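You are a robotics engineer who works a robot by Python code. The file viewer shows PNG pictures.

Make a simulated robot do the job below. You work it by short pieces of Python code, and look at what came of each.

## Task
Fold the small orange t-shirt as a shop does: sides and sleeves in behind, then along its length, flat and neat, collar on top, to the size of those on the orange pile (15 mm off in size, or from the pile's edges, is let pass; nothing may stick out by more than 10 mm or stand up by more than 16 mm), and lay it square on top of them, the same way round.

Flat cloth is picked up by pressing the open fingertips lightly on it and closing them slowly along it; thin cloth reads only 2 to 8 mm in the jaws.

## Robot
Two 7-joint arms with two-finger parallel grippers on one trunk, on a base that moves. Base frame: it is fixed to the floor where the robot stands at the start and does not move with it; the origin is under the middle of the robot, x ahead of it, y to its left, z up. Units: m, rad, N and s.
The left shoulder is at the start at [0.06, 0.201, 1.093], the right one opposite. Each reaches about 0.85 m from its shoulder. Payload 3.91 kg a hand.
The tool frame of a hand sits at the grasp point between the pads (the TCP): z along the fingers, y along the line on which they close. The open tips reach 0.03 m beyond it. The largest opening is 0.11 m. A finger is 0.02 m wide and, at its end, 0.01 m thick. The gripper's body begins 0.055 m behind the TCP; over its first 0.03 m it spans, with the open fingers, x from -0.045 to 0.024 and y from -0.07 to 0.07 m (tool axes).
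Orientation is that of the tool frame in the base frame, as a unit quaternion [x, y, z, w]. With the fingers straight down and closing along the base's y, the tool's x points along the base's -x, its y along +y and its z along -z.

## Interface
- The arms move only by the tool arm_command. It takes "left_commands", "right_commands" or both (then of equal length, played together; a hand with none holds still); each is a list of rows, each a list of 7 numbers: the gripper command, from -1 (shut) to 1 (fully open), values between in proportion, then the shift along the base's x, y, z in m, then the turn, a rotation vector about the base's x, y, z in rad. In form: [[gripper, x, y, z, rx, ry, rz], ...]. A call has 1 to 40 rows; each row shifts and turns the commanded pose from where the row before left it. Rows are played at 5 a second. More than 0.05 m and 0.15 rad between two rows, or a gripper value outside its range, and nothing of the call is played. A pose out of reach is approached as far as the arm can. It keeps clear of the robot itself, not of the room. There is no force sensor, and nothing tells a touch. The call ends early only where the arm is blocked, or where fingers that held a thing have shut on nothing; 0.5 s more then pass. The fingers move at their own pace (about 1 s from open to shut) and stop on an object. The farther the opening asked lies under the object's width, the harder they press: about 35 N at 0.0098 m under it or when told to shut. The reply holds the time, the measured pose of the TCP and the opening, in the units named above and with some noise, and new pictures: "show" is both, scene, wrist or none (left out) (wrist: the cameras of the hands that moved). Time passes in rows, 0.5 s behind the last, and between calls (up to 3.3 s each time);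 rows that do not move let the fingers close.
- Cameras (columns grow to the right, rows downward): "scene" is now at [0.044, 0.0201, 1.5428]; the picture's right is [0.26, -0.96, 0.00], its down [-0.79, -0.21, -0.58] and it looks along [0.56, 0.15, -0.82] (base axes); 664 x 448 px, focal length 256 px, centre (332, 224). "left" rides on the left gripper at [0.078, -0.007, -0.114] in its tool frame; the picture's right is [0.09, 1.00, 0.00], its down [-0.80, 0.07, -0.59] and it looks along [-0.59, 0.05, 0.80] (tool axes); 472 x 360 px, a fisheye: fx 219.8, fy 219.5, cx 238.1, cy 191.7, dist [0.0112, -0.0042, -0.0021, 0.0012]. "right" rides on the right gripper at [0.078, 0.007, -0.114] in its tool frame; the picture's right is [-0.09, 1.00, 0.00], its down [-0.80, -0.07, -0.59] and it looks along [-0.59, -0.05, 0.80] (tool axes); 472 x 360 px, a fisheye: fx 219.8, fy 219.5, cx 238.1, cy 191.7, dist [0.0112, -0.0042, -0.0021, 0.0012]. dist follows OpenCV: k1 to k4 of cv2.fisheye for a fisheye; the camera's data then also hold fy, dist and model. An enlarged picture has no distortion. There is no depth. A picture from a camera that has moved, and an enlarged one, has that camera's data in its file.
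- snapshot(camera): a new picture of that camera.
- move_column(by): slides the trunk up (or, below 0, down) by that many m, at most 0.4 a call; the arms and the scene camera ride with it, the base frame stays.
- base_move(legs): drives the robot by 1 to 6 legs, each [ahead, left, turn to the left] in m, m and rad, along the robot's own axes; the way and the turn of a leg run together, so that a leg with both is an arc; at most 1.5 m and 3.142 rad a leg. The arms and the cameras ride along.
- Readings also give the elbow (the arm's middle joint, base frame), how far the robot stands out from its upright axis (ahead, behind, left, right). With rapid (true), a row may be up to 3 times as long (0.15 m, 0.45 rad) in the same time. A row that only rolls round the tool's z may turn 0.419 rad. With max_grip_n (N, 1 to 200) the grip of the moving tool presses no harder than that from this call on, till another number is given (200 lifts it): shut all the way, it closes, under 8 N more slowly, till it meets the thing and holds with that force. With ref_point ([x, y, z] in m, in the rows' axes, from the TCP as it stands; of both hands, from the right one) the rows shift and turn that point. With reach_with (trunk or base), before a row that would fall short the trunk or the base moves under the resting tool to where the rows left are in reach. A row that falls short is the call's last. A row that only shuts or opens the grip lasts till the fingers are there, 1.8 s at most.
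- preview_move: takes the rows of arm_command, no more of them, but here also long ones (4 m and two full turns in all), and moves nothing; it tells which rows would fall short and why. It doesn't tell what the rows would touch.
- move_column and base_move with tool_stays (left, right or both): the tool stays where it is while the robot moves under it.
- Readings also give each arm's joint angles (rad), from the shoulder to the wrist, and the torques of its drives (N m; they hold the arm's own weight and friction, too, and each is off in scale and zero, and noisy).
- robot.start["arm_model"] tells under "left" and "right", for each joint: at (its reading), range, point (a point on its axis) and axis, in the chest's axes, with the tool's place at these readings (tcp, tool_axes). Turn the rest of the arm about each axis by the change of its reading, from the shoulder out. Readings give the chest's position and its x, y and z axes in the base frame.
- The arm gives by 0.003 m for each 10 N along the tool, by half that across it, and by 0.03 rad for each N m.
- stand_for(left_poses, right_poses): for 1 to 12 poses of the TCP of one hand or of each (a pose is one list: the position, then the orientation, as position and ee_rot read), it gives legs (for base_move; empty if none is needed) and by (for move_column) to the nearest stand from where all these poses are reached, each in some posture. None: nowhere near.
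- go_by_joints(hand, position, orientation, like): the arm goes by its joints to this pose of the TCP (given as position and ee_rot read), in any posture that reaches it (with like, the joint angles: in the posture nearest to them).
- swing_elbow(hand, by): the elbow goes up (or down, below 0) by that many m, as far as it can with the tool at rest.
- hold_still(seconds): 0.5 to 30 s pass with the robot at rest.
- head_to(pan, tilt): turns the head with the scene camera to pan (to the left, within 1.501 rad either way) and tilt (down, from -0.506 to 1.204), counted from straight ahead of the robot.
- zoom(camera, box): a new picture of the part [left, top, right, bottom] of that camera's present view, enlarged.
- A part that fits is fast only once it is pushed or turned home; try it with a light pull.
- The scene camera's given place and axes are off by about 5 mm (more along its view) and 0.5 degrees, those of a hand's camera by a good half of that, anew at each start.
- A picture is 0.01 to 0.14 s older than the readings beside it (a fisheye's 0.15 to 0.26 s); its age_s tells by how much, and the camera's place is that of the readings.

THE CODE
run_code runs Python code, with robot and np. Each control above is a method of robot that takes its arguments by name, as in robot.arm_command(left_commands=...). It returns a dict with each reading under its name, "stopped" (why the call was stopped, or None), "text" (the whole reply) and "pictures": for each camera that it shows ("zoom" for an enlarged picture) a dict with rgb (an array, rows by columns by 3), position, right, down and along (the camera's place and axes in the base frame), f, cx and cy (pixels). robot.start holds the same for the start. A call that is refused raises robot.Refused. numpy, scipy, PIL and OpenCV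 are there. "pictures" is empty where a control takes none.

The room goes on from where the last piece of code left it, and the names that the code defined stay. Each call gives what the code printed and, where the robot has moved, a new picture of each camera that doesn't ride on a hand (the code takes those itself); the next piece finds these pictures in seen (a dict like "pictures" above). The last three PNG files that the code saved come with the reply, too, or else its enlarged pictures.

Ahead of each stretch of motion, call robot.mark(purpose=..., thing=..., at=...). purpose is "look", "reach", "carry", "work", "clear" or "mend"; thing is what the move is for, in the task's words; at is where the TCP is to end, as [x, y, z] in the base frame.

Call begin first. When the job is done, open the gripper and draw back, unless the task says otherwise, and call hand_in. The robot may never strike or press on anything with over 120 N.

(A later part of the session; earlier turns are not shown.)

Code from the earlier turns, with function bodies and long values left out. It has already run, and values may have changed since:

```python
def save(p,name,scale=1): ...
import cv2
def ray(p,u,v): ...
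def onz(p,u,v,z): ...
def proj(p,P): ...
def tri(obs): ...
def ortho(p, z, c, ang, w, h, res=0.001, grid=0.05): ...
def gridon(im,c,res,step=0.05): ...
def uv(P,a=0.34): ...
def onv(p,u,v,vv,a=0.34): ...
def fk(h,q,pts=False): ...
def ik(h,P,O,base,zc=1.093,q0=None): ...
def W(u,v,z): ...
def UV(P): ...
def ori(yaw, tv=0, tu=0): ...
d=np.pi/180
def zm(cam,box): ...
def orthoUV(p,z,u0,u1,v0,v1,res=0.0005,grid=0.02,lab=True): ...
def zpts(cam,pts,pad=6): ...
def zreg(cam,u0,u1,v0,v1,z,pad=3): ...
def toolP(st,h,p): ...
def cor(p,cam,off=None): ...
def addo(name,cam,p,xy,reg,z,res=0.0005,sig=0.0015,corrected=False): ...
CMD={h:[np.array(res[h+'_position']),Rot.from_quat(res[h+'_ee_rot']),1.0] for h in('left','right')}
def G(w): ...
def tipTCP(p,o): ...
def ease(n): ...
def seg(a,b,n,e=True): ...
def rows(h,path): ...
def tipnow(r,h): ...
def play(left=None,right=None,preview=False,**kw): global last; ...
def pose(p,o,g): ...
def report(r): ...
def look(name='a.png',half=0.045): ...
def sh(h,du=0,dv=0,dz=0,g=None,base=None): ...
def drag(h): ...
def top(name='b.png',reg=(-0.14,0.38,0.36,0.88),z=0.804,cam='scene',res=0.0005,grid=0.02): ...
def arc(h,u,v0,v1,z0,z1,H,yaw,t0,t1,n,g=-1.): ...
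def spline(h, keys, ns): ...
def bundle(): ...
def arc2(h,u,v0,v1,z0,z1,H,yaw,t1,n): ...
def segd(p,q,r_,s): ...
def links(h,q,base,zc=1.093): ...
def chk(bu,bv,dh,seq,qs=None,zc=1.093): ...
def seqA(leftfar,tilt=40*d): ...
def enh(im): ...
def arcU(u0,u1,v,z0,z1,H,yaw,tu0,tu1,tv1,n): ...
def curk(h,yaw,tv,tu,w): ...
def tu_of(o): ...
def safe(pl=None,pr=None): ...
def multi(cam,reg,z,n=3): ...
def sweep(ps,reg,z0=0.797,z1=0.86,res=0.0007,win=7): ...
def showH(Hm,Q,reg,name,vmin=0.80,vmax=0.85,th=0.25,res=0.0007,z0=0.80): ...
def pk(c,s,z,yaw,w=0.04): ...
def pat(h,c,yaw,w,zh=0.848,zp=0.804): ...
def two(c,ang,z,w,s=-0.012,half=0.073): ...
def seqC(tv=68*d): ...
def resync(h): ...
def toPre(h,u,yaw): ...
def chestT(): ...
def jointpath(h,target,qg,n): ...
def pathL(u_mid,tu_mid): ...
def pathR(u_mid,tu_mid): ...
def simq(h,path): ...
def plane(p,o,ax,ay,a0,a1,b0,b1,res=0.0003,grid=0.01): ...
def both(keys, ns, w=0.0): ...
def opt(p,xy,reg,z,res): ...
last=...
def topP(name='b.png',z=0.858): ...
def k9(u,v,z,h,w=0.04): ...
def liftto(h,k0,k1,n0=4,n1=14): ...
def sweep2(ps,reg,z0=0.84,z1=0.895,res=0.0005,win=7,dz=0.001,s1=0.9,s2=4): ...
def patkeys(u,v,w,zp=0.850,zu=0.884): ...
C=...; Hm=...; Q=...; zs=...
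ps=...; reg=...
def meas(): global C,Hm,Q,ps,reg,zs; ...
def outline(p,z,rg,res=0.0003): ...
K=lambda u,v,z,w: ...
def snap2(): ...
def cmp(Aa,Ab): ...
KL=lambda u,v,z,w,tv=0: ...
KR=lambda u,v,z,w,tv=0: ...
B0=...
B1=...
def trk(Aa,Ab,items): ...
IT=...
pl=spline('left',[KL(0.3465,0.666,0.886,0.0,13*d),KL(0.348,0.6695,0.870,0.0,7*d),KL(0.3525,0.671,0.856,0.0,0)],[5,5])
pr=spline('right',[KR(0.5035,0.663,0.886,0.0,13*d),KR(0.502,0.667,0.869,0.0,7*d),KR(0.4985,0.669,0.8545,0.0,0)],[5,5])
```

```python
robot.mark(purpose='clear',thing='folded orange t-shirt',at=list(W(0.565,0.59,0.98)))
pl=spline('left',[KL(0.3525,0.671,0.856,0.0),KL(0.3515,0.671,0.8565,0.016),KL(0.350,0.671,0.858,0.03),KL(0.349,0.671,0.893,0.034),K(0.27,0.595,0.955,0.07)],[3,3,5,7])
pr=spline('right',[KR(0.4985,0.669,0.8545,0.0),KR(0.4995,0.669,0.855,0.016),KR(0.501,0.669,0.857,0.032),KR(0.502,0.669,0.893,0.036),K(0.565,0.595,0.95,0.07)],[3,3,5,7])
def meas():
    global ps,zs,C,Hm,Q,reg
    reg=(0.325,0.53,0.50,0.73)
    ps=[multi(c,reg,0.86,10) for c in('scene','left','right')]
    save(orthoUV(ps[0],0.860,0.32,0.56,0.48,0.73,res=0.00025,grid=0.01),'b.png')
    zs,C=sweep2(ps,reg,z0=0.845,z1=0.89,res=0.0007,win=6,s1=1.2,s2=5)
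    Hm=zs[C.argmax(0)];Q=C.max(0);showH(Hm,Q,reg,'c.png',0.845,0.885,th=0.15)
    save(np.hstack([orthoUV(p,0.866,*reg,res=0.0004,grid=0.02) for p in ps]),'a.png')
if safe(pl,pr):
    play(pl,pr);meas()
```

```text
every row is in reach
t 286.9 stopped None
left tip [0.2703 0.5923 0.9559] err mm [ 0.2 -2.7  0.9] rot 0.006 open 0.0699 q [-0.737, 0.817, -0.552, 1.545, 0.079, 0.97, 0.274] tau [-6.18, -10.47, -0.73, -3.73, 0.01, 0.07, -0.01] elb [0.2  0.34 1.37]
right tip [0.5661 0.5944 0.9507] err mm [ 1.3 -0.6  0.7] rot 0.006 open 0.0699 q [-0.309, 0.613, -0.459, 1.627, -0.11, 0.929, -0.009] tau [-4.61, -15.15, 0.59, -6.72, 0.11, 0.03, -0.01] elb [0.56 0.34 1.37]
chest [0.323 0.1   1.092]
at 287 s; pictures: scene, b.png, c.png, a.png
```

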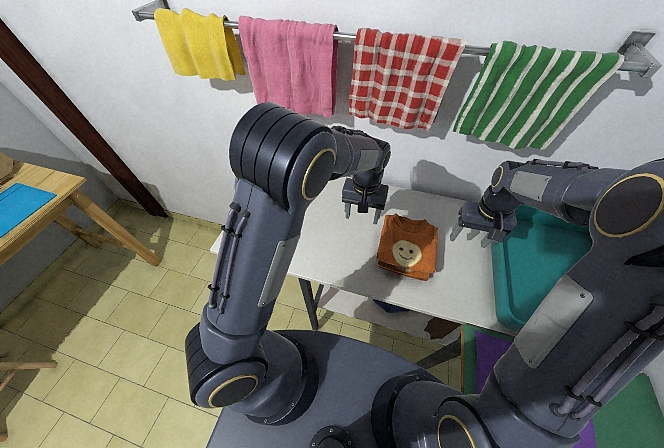

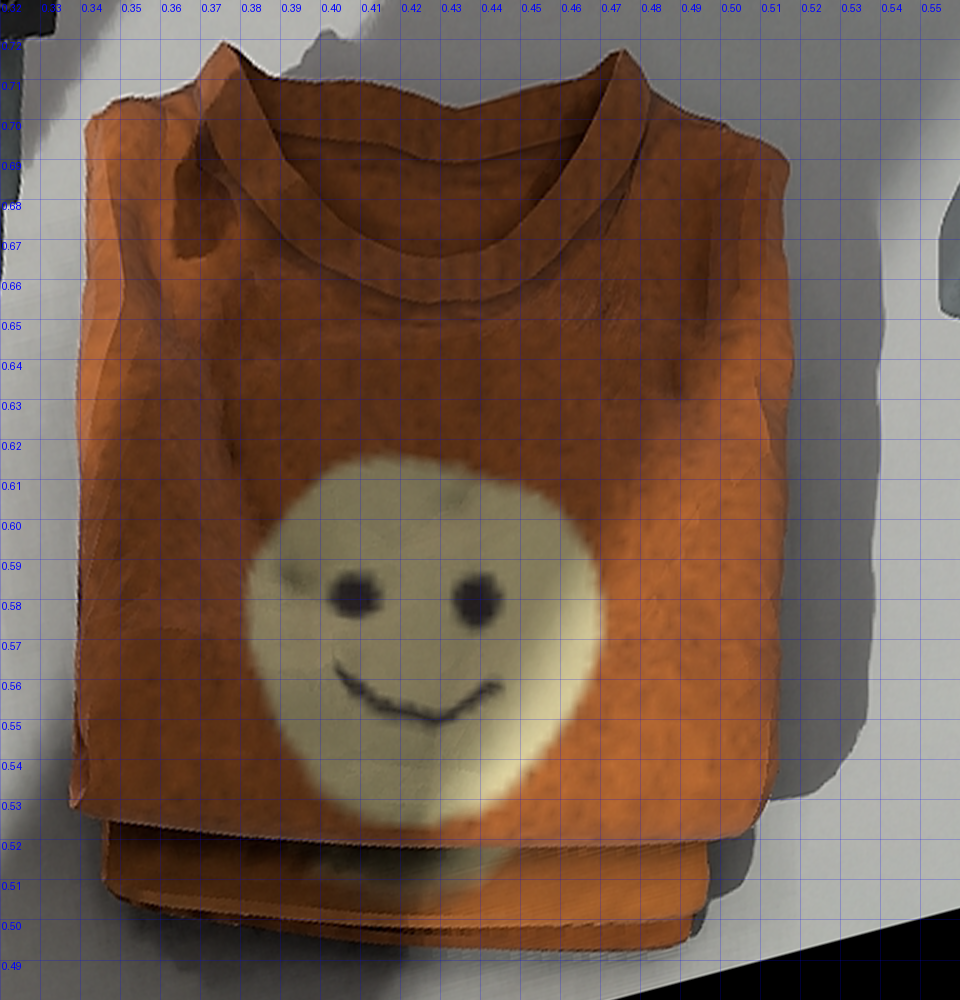

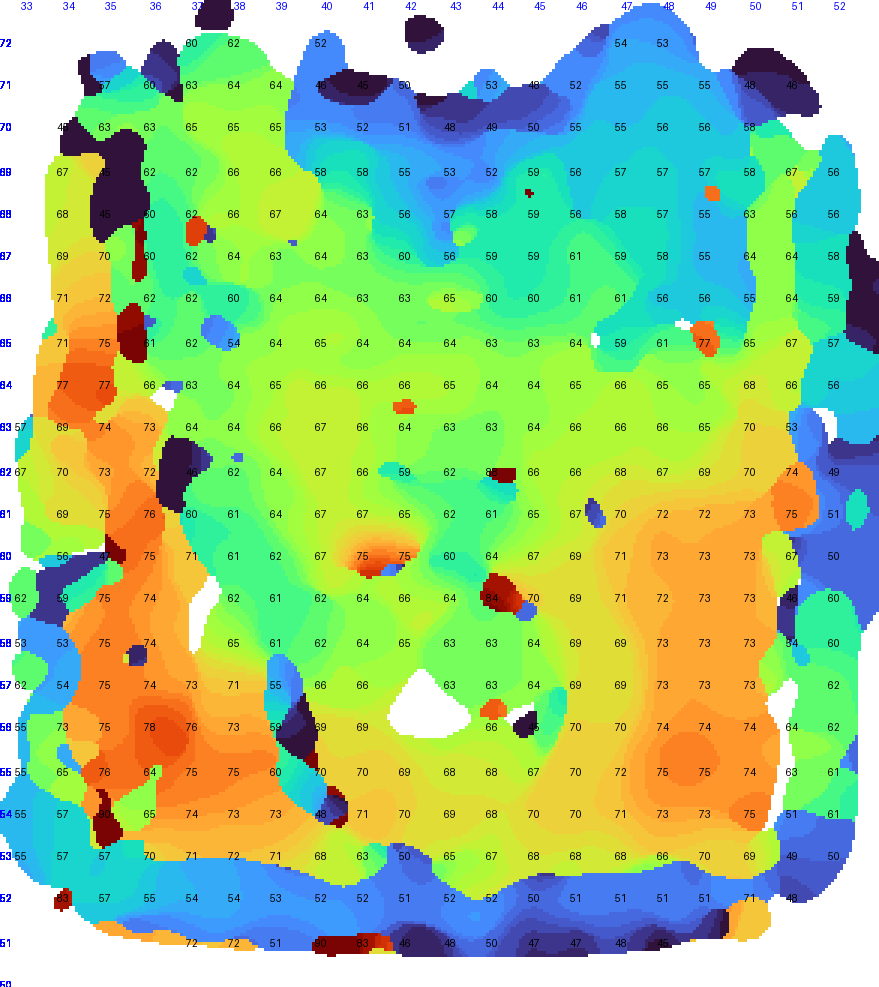

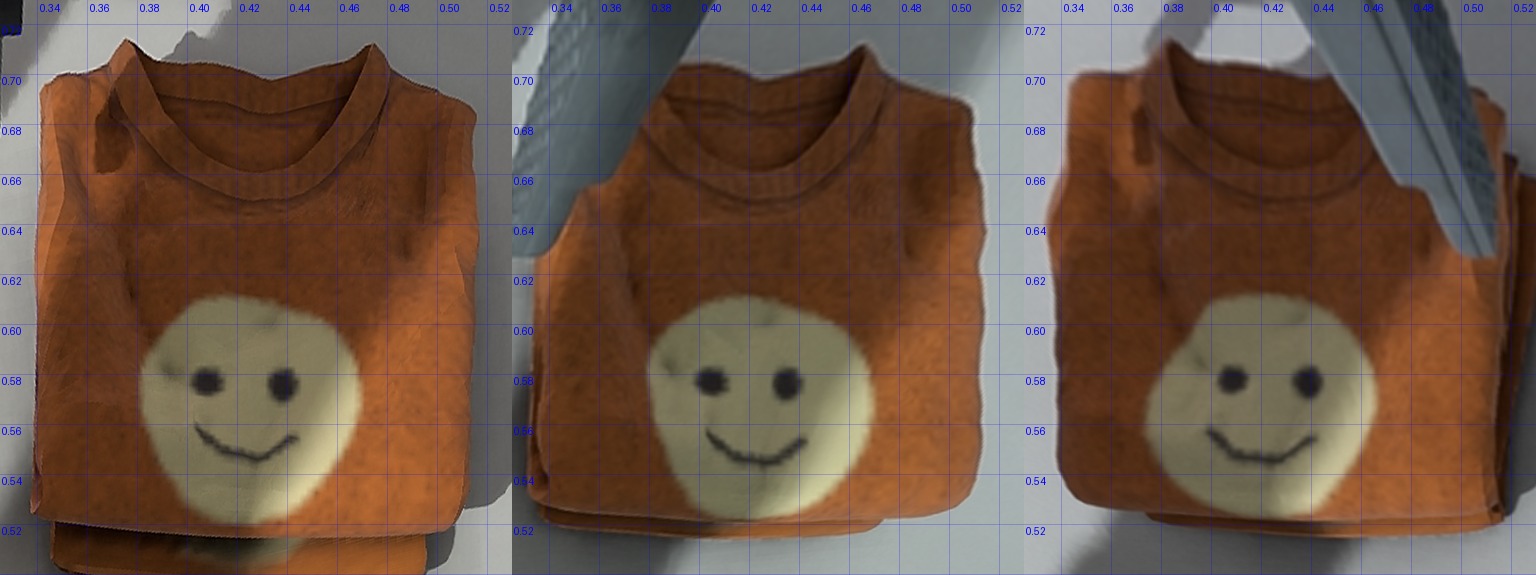

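```python
robot.mark(purpose='work',thing='press the folded orange t-shirt flat',at=list(W(0.427,0.652,0.8755)))
keys=[K(0.565,0.595,0.95,0.07),K(0.437,0.557,0.914,0.108),K(0.424,0.555,0.886,0.11),K(0.424,0.555,0.847,0.11),K(0.424,0.555,0.847,0.11),K(0.424,0.555,0.888,0.11),K(0.426,0.652,0.888,0.11),K(0.426,0.652,0.846,0.11),K(0.426,0.652,0.846,0.11)]
pr=spline('right',keys,[7,3,5,2,5,6,6,1])
pr2=spline('right',[K(0.426,0.652,0.846,0.11),K(0.4275,0.652,0.846,0.095),K(0.4275,0.652,0.846,0.095)],[4,2])
w=0.095
pr3=spline('right',[K(0.4275,0.652,0.846,w),K(0.4275,0.652,0.86,w),K(0.4275,0.652,0.894,w),K(0.565,0.595,0.95,w)],[3,3,8])
if safe(None,pr):
    play(None,pr)
    if not last['stopped'] and safe(None,pr2+pr3):
        play(None,pr2)
        robot.mark(purpose='clear',thing='folded orange t-shirt',at=list(pr3[-1][0]))
        play(None,pr3);meas()
```

```text
every row is in reach
t 294.0 stopped None
left tip [0.2705 0.5922 0.9558] err mm [ 0.3 -2.8  0.8] rot 0.007 open 0.0699 q [-0.737, 0.819, -0.552, 1.545, 0.079, 0.97, 0.276] tau [-6.09, -10.23, -0.95, -3.85, 0.01, 0.0, 0.0] elb [0.2  0.34 1.37]
right tip [0.4266 0.6519 0.8499] err mm [ 0.6 -0.2  3.9] rot 0.005 open 0.1093 q [-0.398, 1.028, -0.351, 1.379, -0.063, 0.831, 0.241] tau [-4.62, -16.08, 0.36, -4.63, 0.08, -0.21, -0.03] elb [0.48 0.42 1.3 ]
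chest [0.323 0.1   1.093]
every row is in reach
t 296.0 stopped None
left tip [0.2703 0.5923 0.9557] err mm [ 0.1 -2.7  0.7] rot 0.007 open 0.0699 q [-0.735, 0.819, -0.552, 1.543, 0.079, 0.972, 0.274] tau [-6.71, -10.48, -1.01, -3.61, -0.03, 0.02, 0.03] elb [0.2  0.34 1.37]
right tip [0.427  0.6524 0.8498] err mm [-0.5  0.2  3.8] rot 0.004 open 0.0945 q [-0.394, 1.028, -0.349, 1.379, -0.063, 0.831, 0.237] tau [-5.2, -16.9, 0.13, -4.53, 0.06, -0.14, 0.0] elb [0.48 0.42 1.3 ]
chest [0.323 0.1   1.092]
t 299.5 stopped None
left tip [0.2707 0.5927 0.9556] err mm [ 0.5 -2.3  0.6] rot 0.007 open 0.0699 q [-0.737, 0.817, -0.552, 1.543, 0.079, 0.974, 0.276] tau [-7.09, -10.81, -1.05, -3.42, -0.04, -0.02, 0.06] elb [0.2  0.34 1.37]
right tip [0.5655 0.595  0.9512] err mm [ 0.6 -0.1  1.2] rot 0.005 open 0.0937 q [-0.3, 0.606, -0.442, 1.627, -0.126, 0.93, 0.003] tau [-5.67, -15.09, 0.3, -6.82, -0.05, 0.02, 0.06] elb [0.57 0.34 1.37]
chest [0.323 0.1   1.092]
at 300 s; pictures: scene, b.png, c.png, a.png
```

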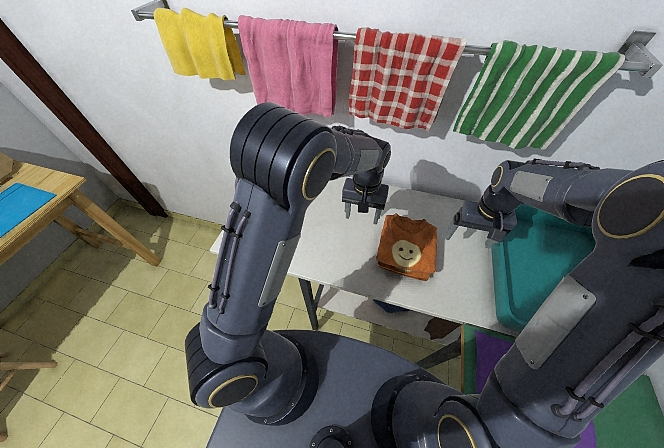

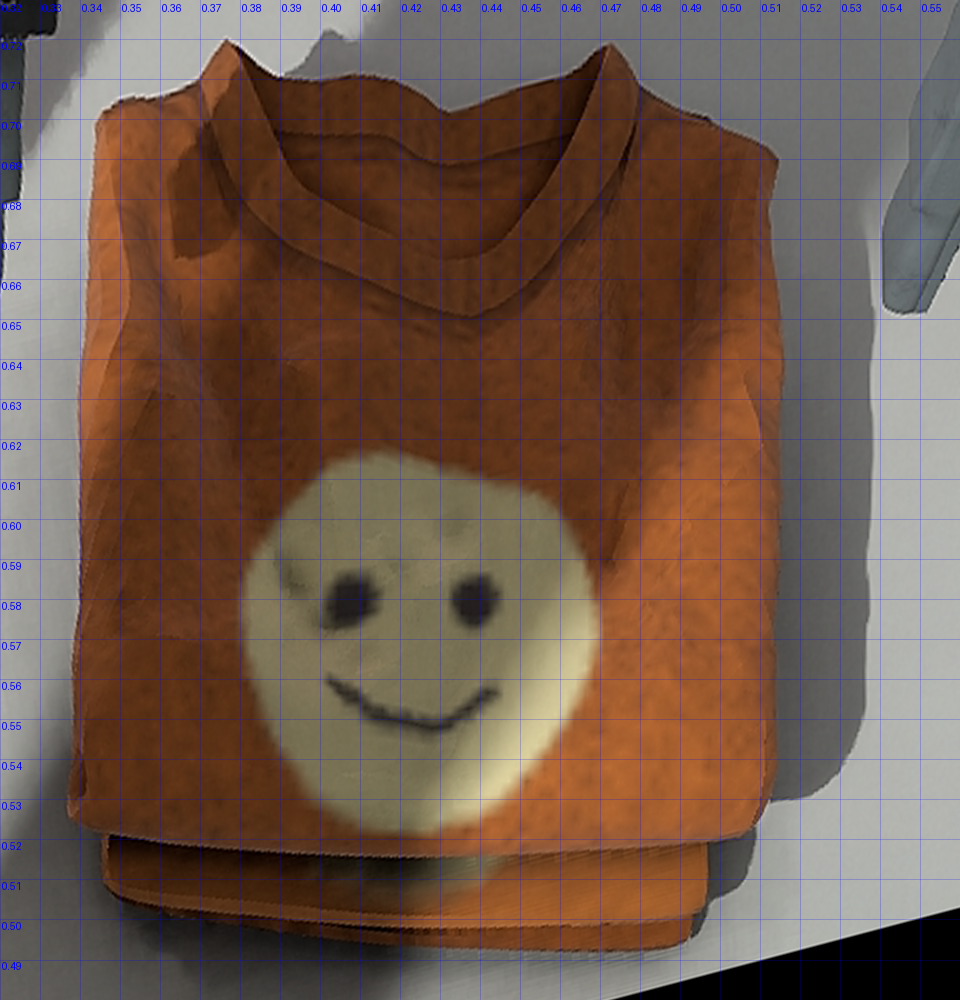

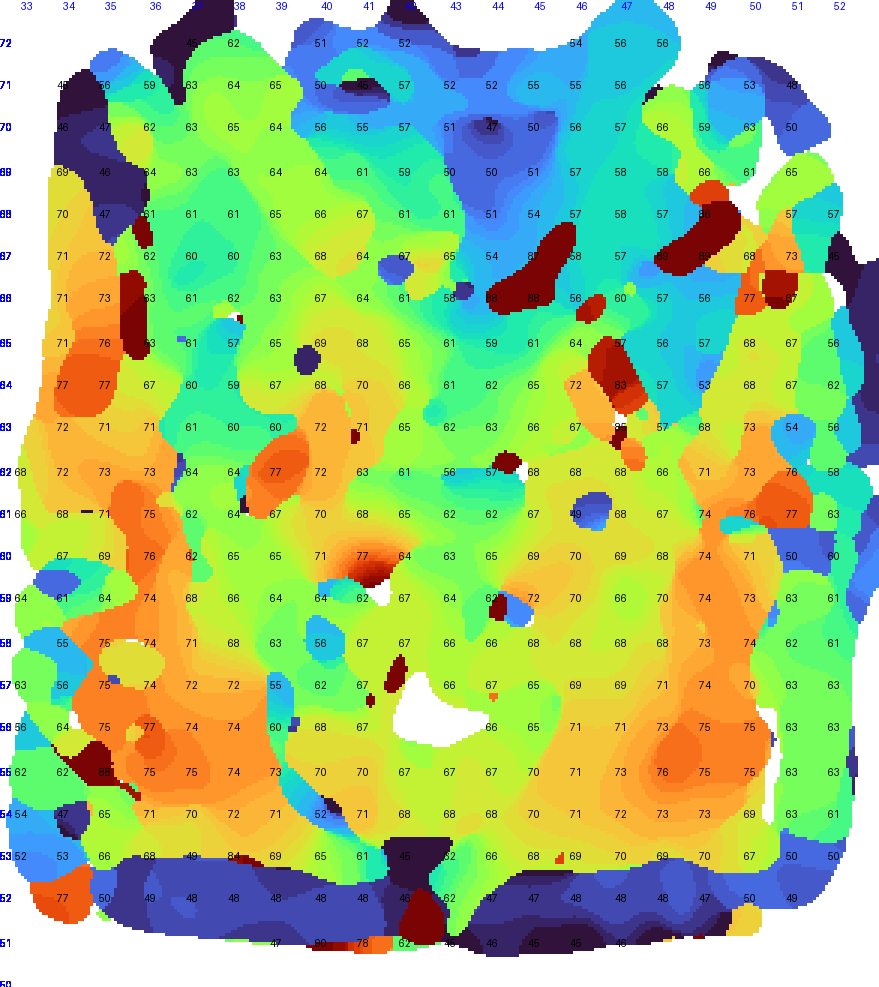

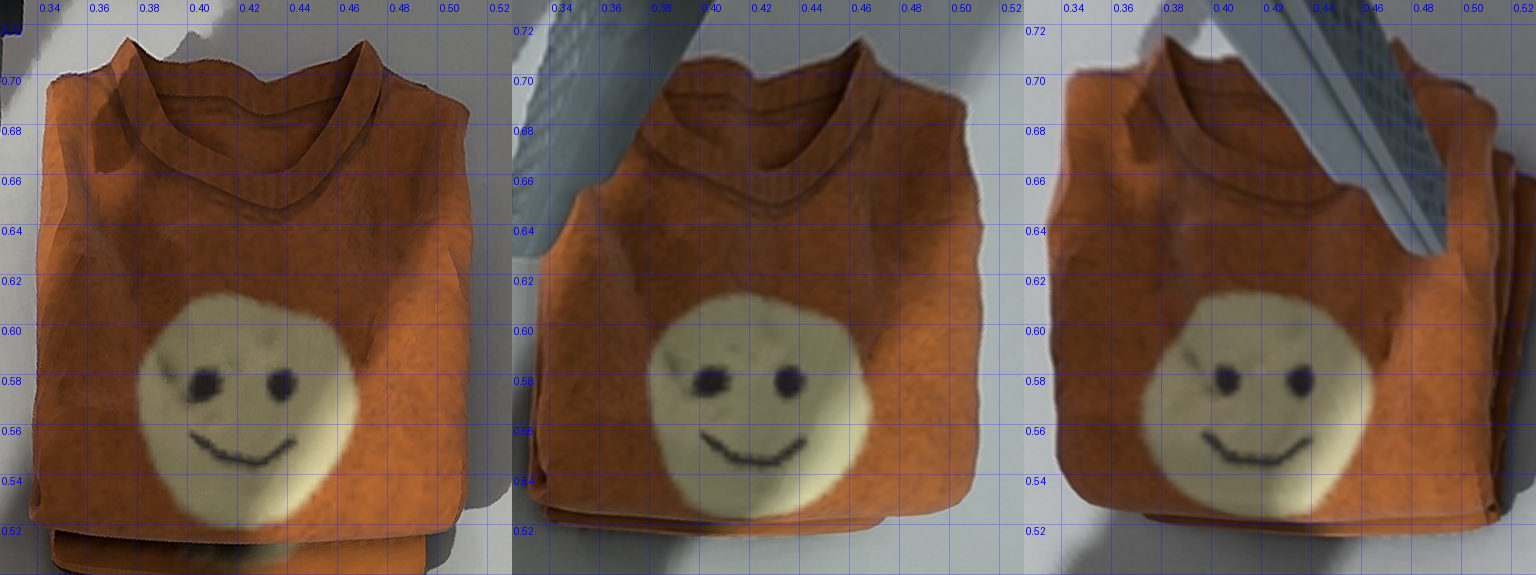

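```python
pl=spline('left',[K(0.27,0.595,0.955,0.07),K(0.21,0.50,1.02,0.11)],[8]);pr=spline('right',[K(0.565,0.595,0.95,0.095),K(0.61,0.50,1.02,0.11)],[8])
pl=seg(CMD['left'],pl[-1],8);pr=seg(CMD['right'],pr[-1],8)
if safe(pl,pr):
    robot.mark(purpose='clear',thing='folded orange t-shirt',at=list(pr[-1][0]))
    before=ps[0]
    play(pl,pr)
    pf=multi('scene',(0.30,0.58,0.47,0.75),0.86,6)
    save(orthoUV(pf,0.860,0.32,0.56,0.48,0.74,res=0.00025,grid=0.01),'b.png');save(pf['rgb'],'a.png',2)
    for p in(before,pf):
        o=outline(p,0.86,(0.325,0.53,0.48,0.74))
        print([(round(v,2),o[abs(o[:,1]-v)<0.001,0].min().round(4),o[abs(o[:,1]-v)<0.001,0].max().round(4)) for v in(0.53,0.58,0.64,0.685)],o[:,1].max().round(4))
    S=cor(robot.snapshot(camera='scene')['pictures']['scene'],'scene')
    save(np.hstack([robot.start['pictures']['scene']['rgb'],S['rgb']]),'c.png',1.2)
```

```text
every row is in reach
t 301.6 stopped None
left tip [0.2106 0.4968 1.0205] err mm [ 0.5 -3.2  0.5] rot 0.004 open 0.1096 q [-0.916, 0.428, -0.667, 1.88, -0.087, 1.018, 0.34] tau [-5.24, -5.86, -0.16, -3.83, -0.11, 0.06, 0.08] elb [0.12 0.24 1.42]
right tip [0.6107 0.4995 1.0219] err mm [ 0.6 -0.5  1.9] rot 0.004 open 0.1096 q [-0.382, 0.223, -0.517, 1.864, -0.278, 1.052, 0.01] tau [-3.44, -7.94, 1.18, -6.93, 0.01, 0.02, 0.06] elb [0.61 0.23 1.41]
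chest [0.323 0.1   1.092]
[(0.53, np.float64(0.3367), np.float64(0.5125)), (0.58, np.float64(0.3397), np.float64(0.514)), (0.64, np.float64(0.34), np.float64(0.5161)), (0.69, np.float64(0.343), np.float64(0.5137))] 0.7199
[(0.53, np.float64(0.3364), np.float64(0.5122)), (0.58, np.float64(0.3397), np.float64(0.514)), (0.64, np.float64(0.3403), np.float64(0.5161)), (0.69, np.float64(0.343), np.float64(0.5137))] 0.7199
at 302 s; pictures: scene, b.png, a.png, c.png
```

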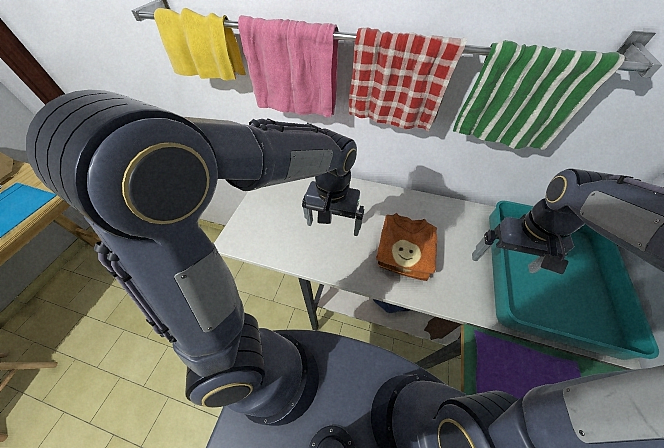

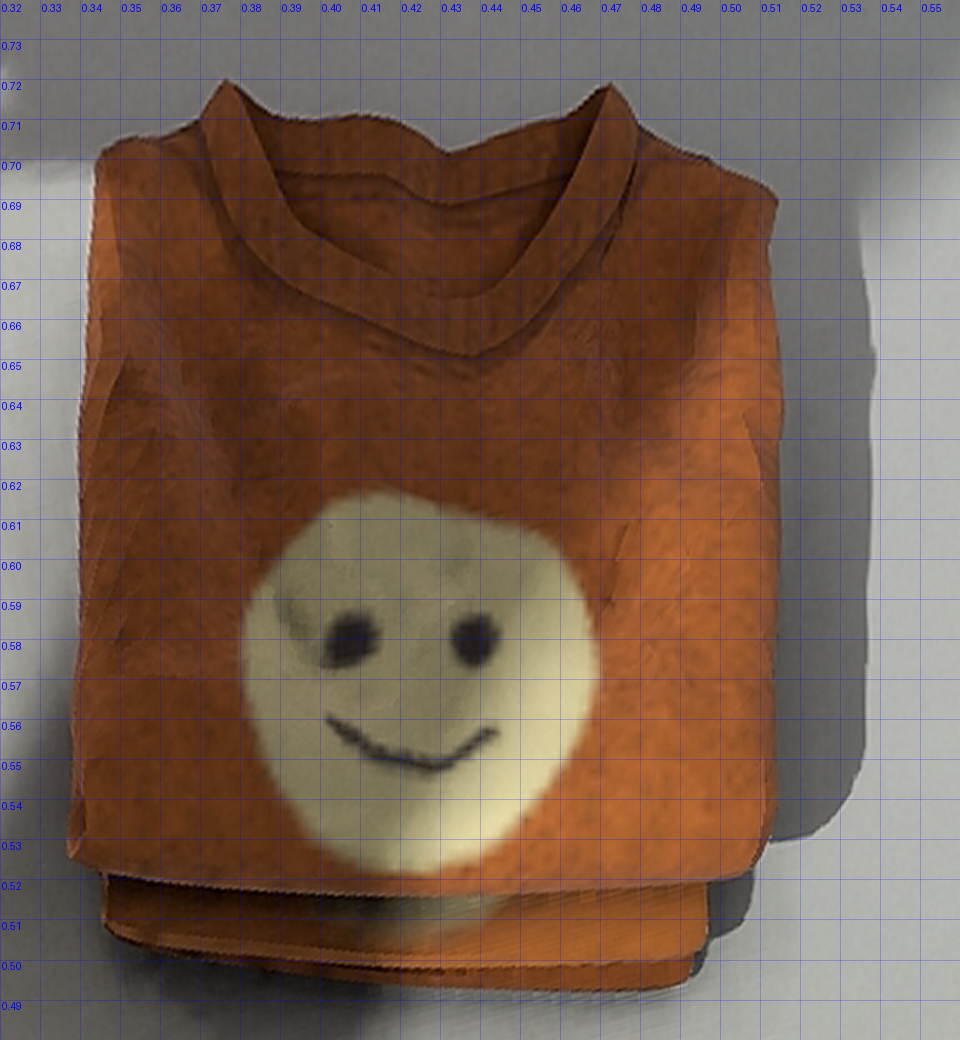

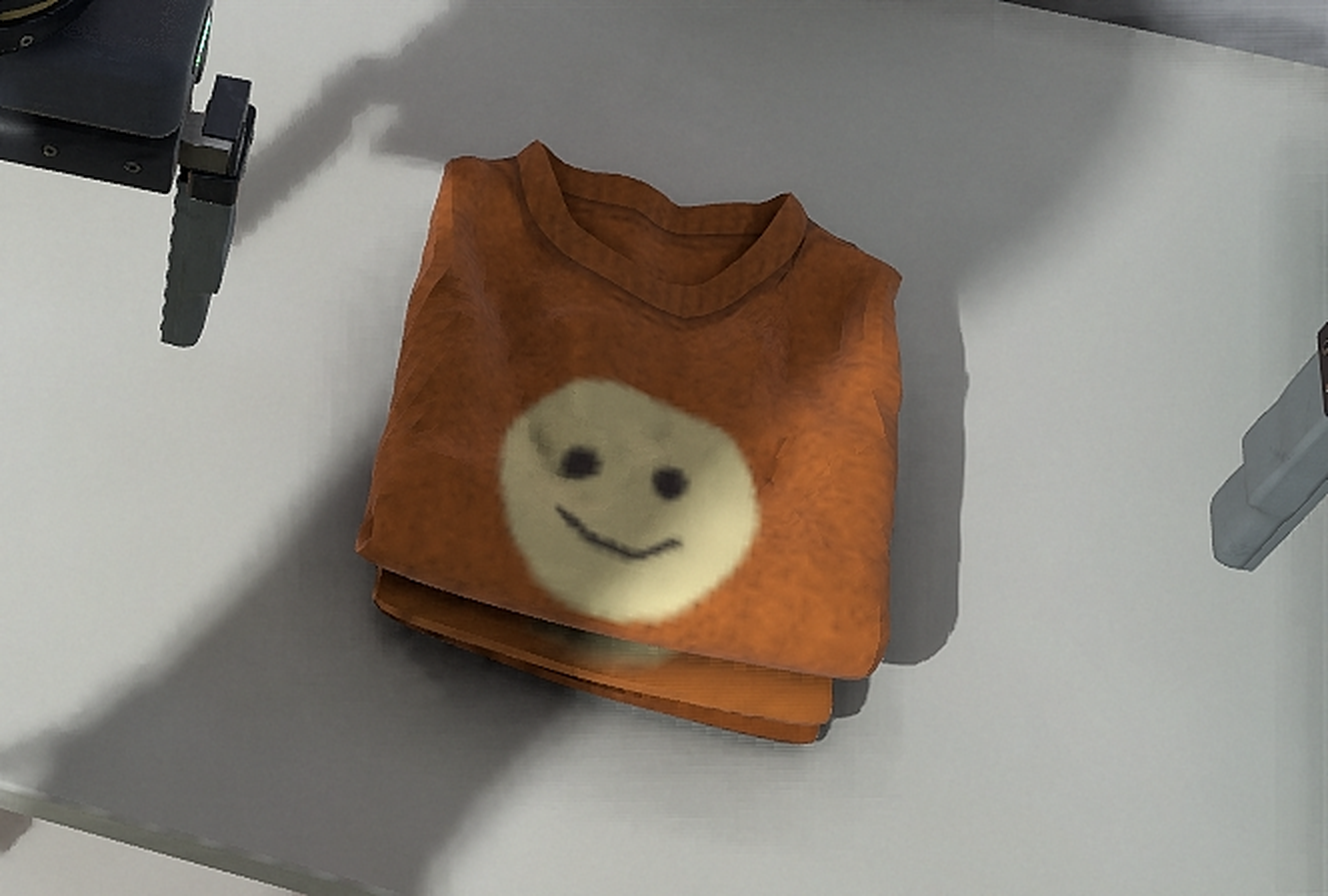

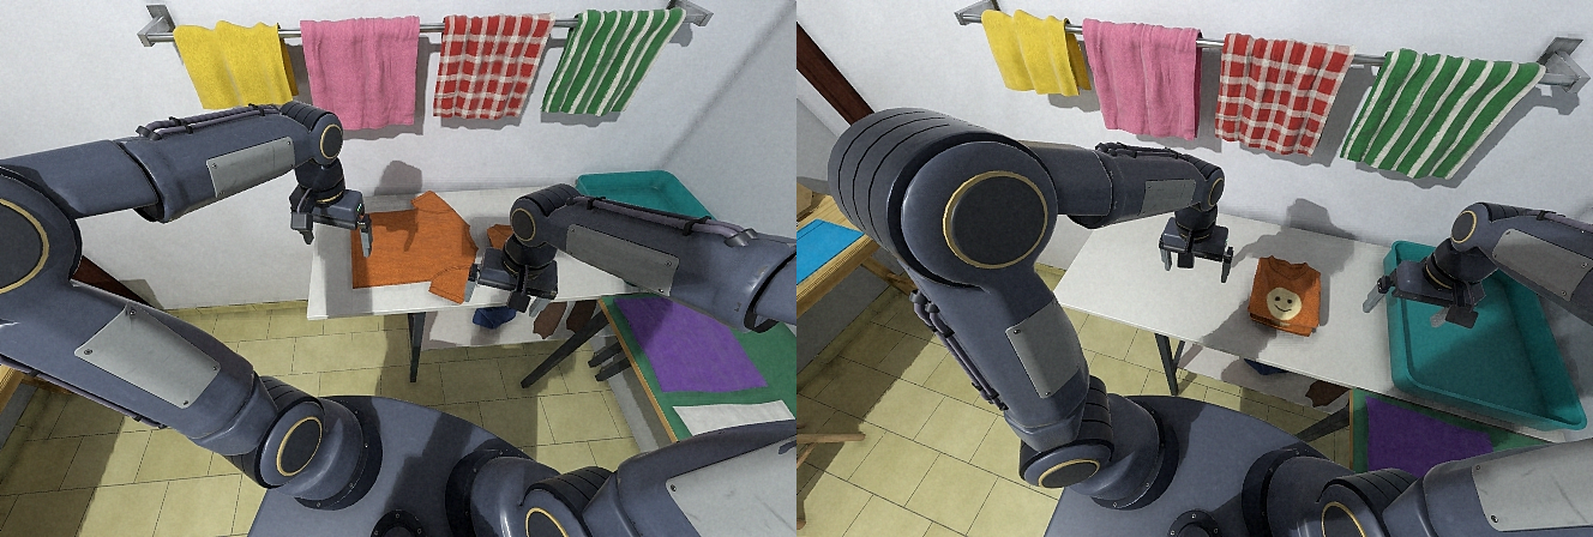

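Request:
hand_in()

```text
Handed in.
```

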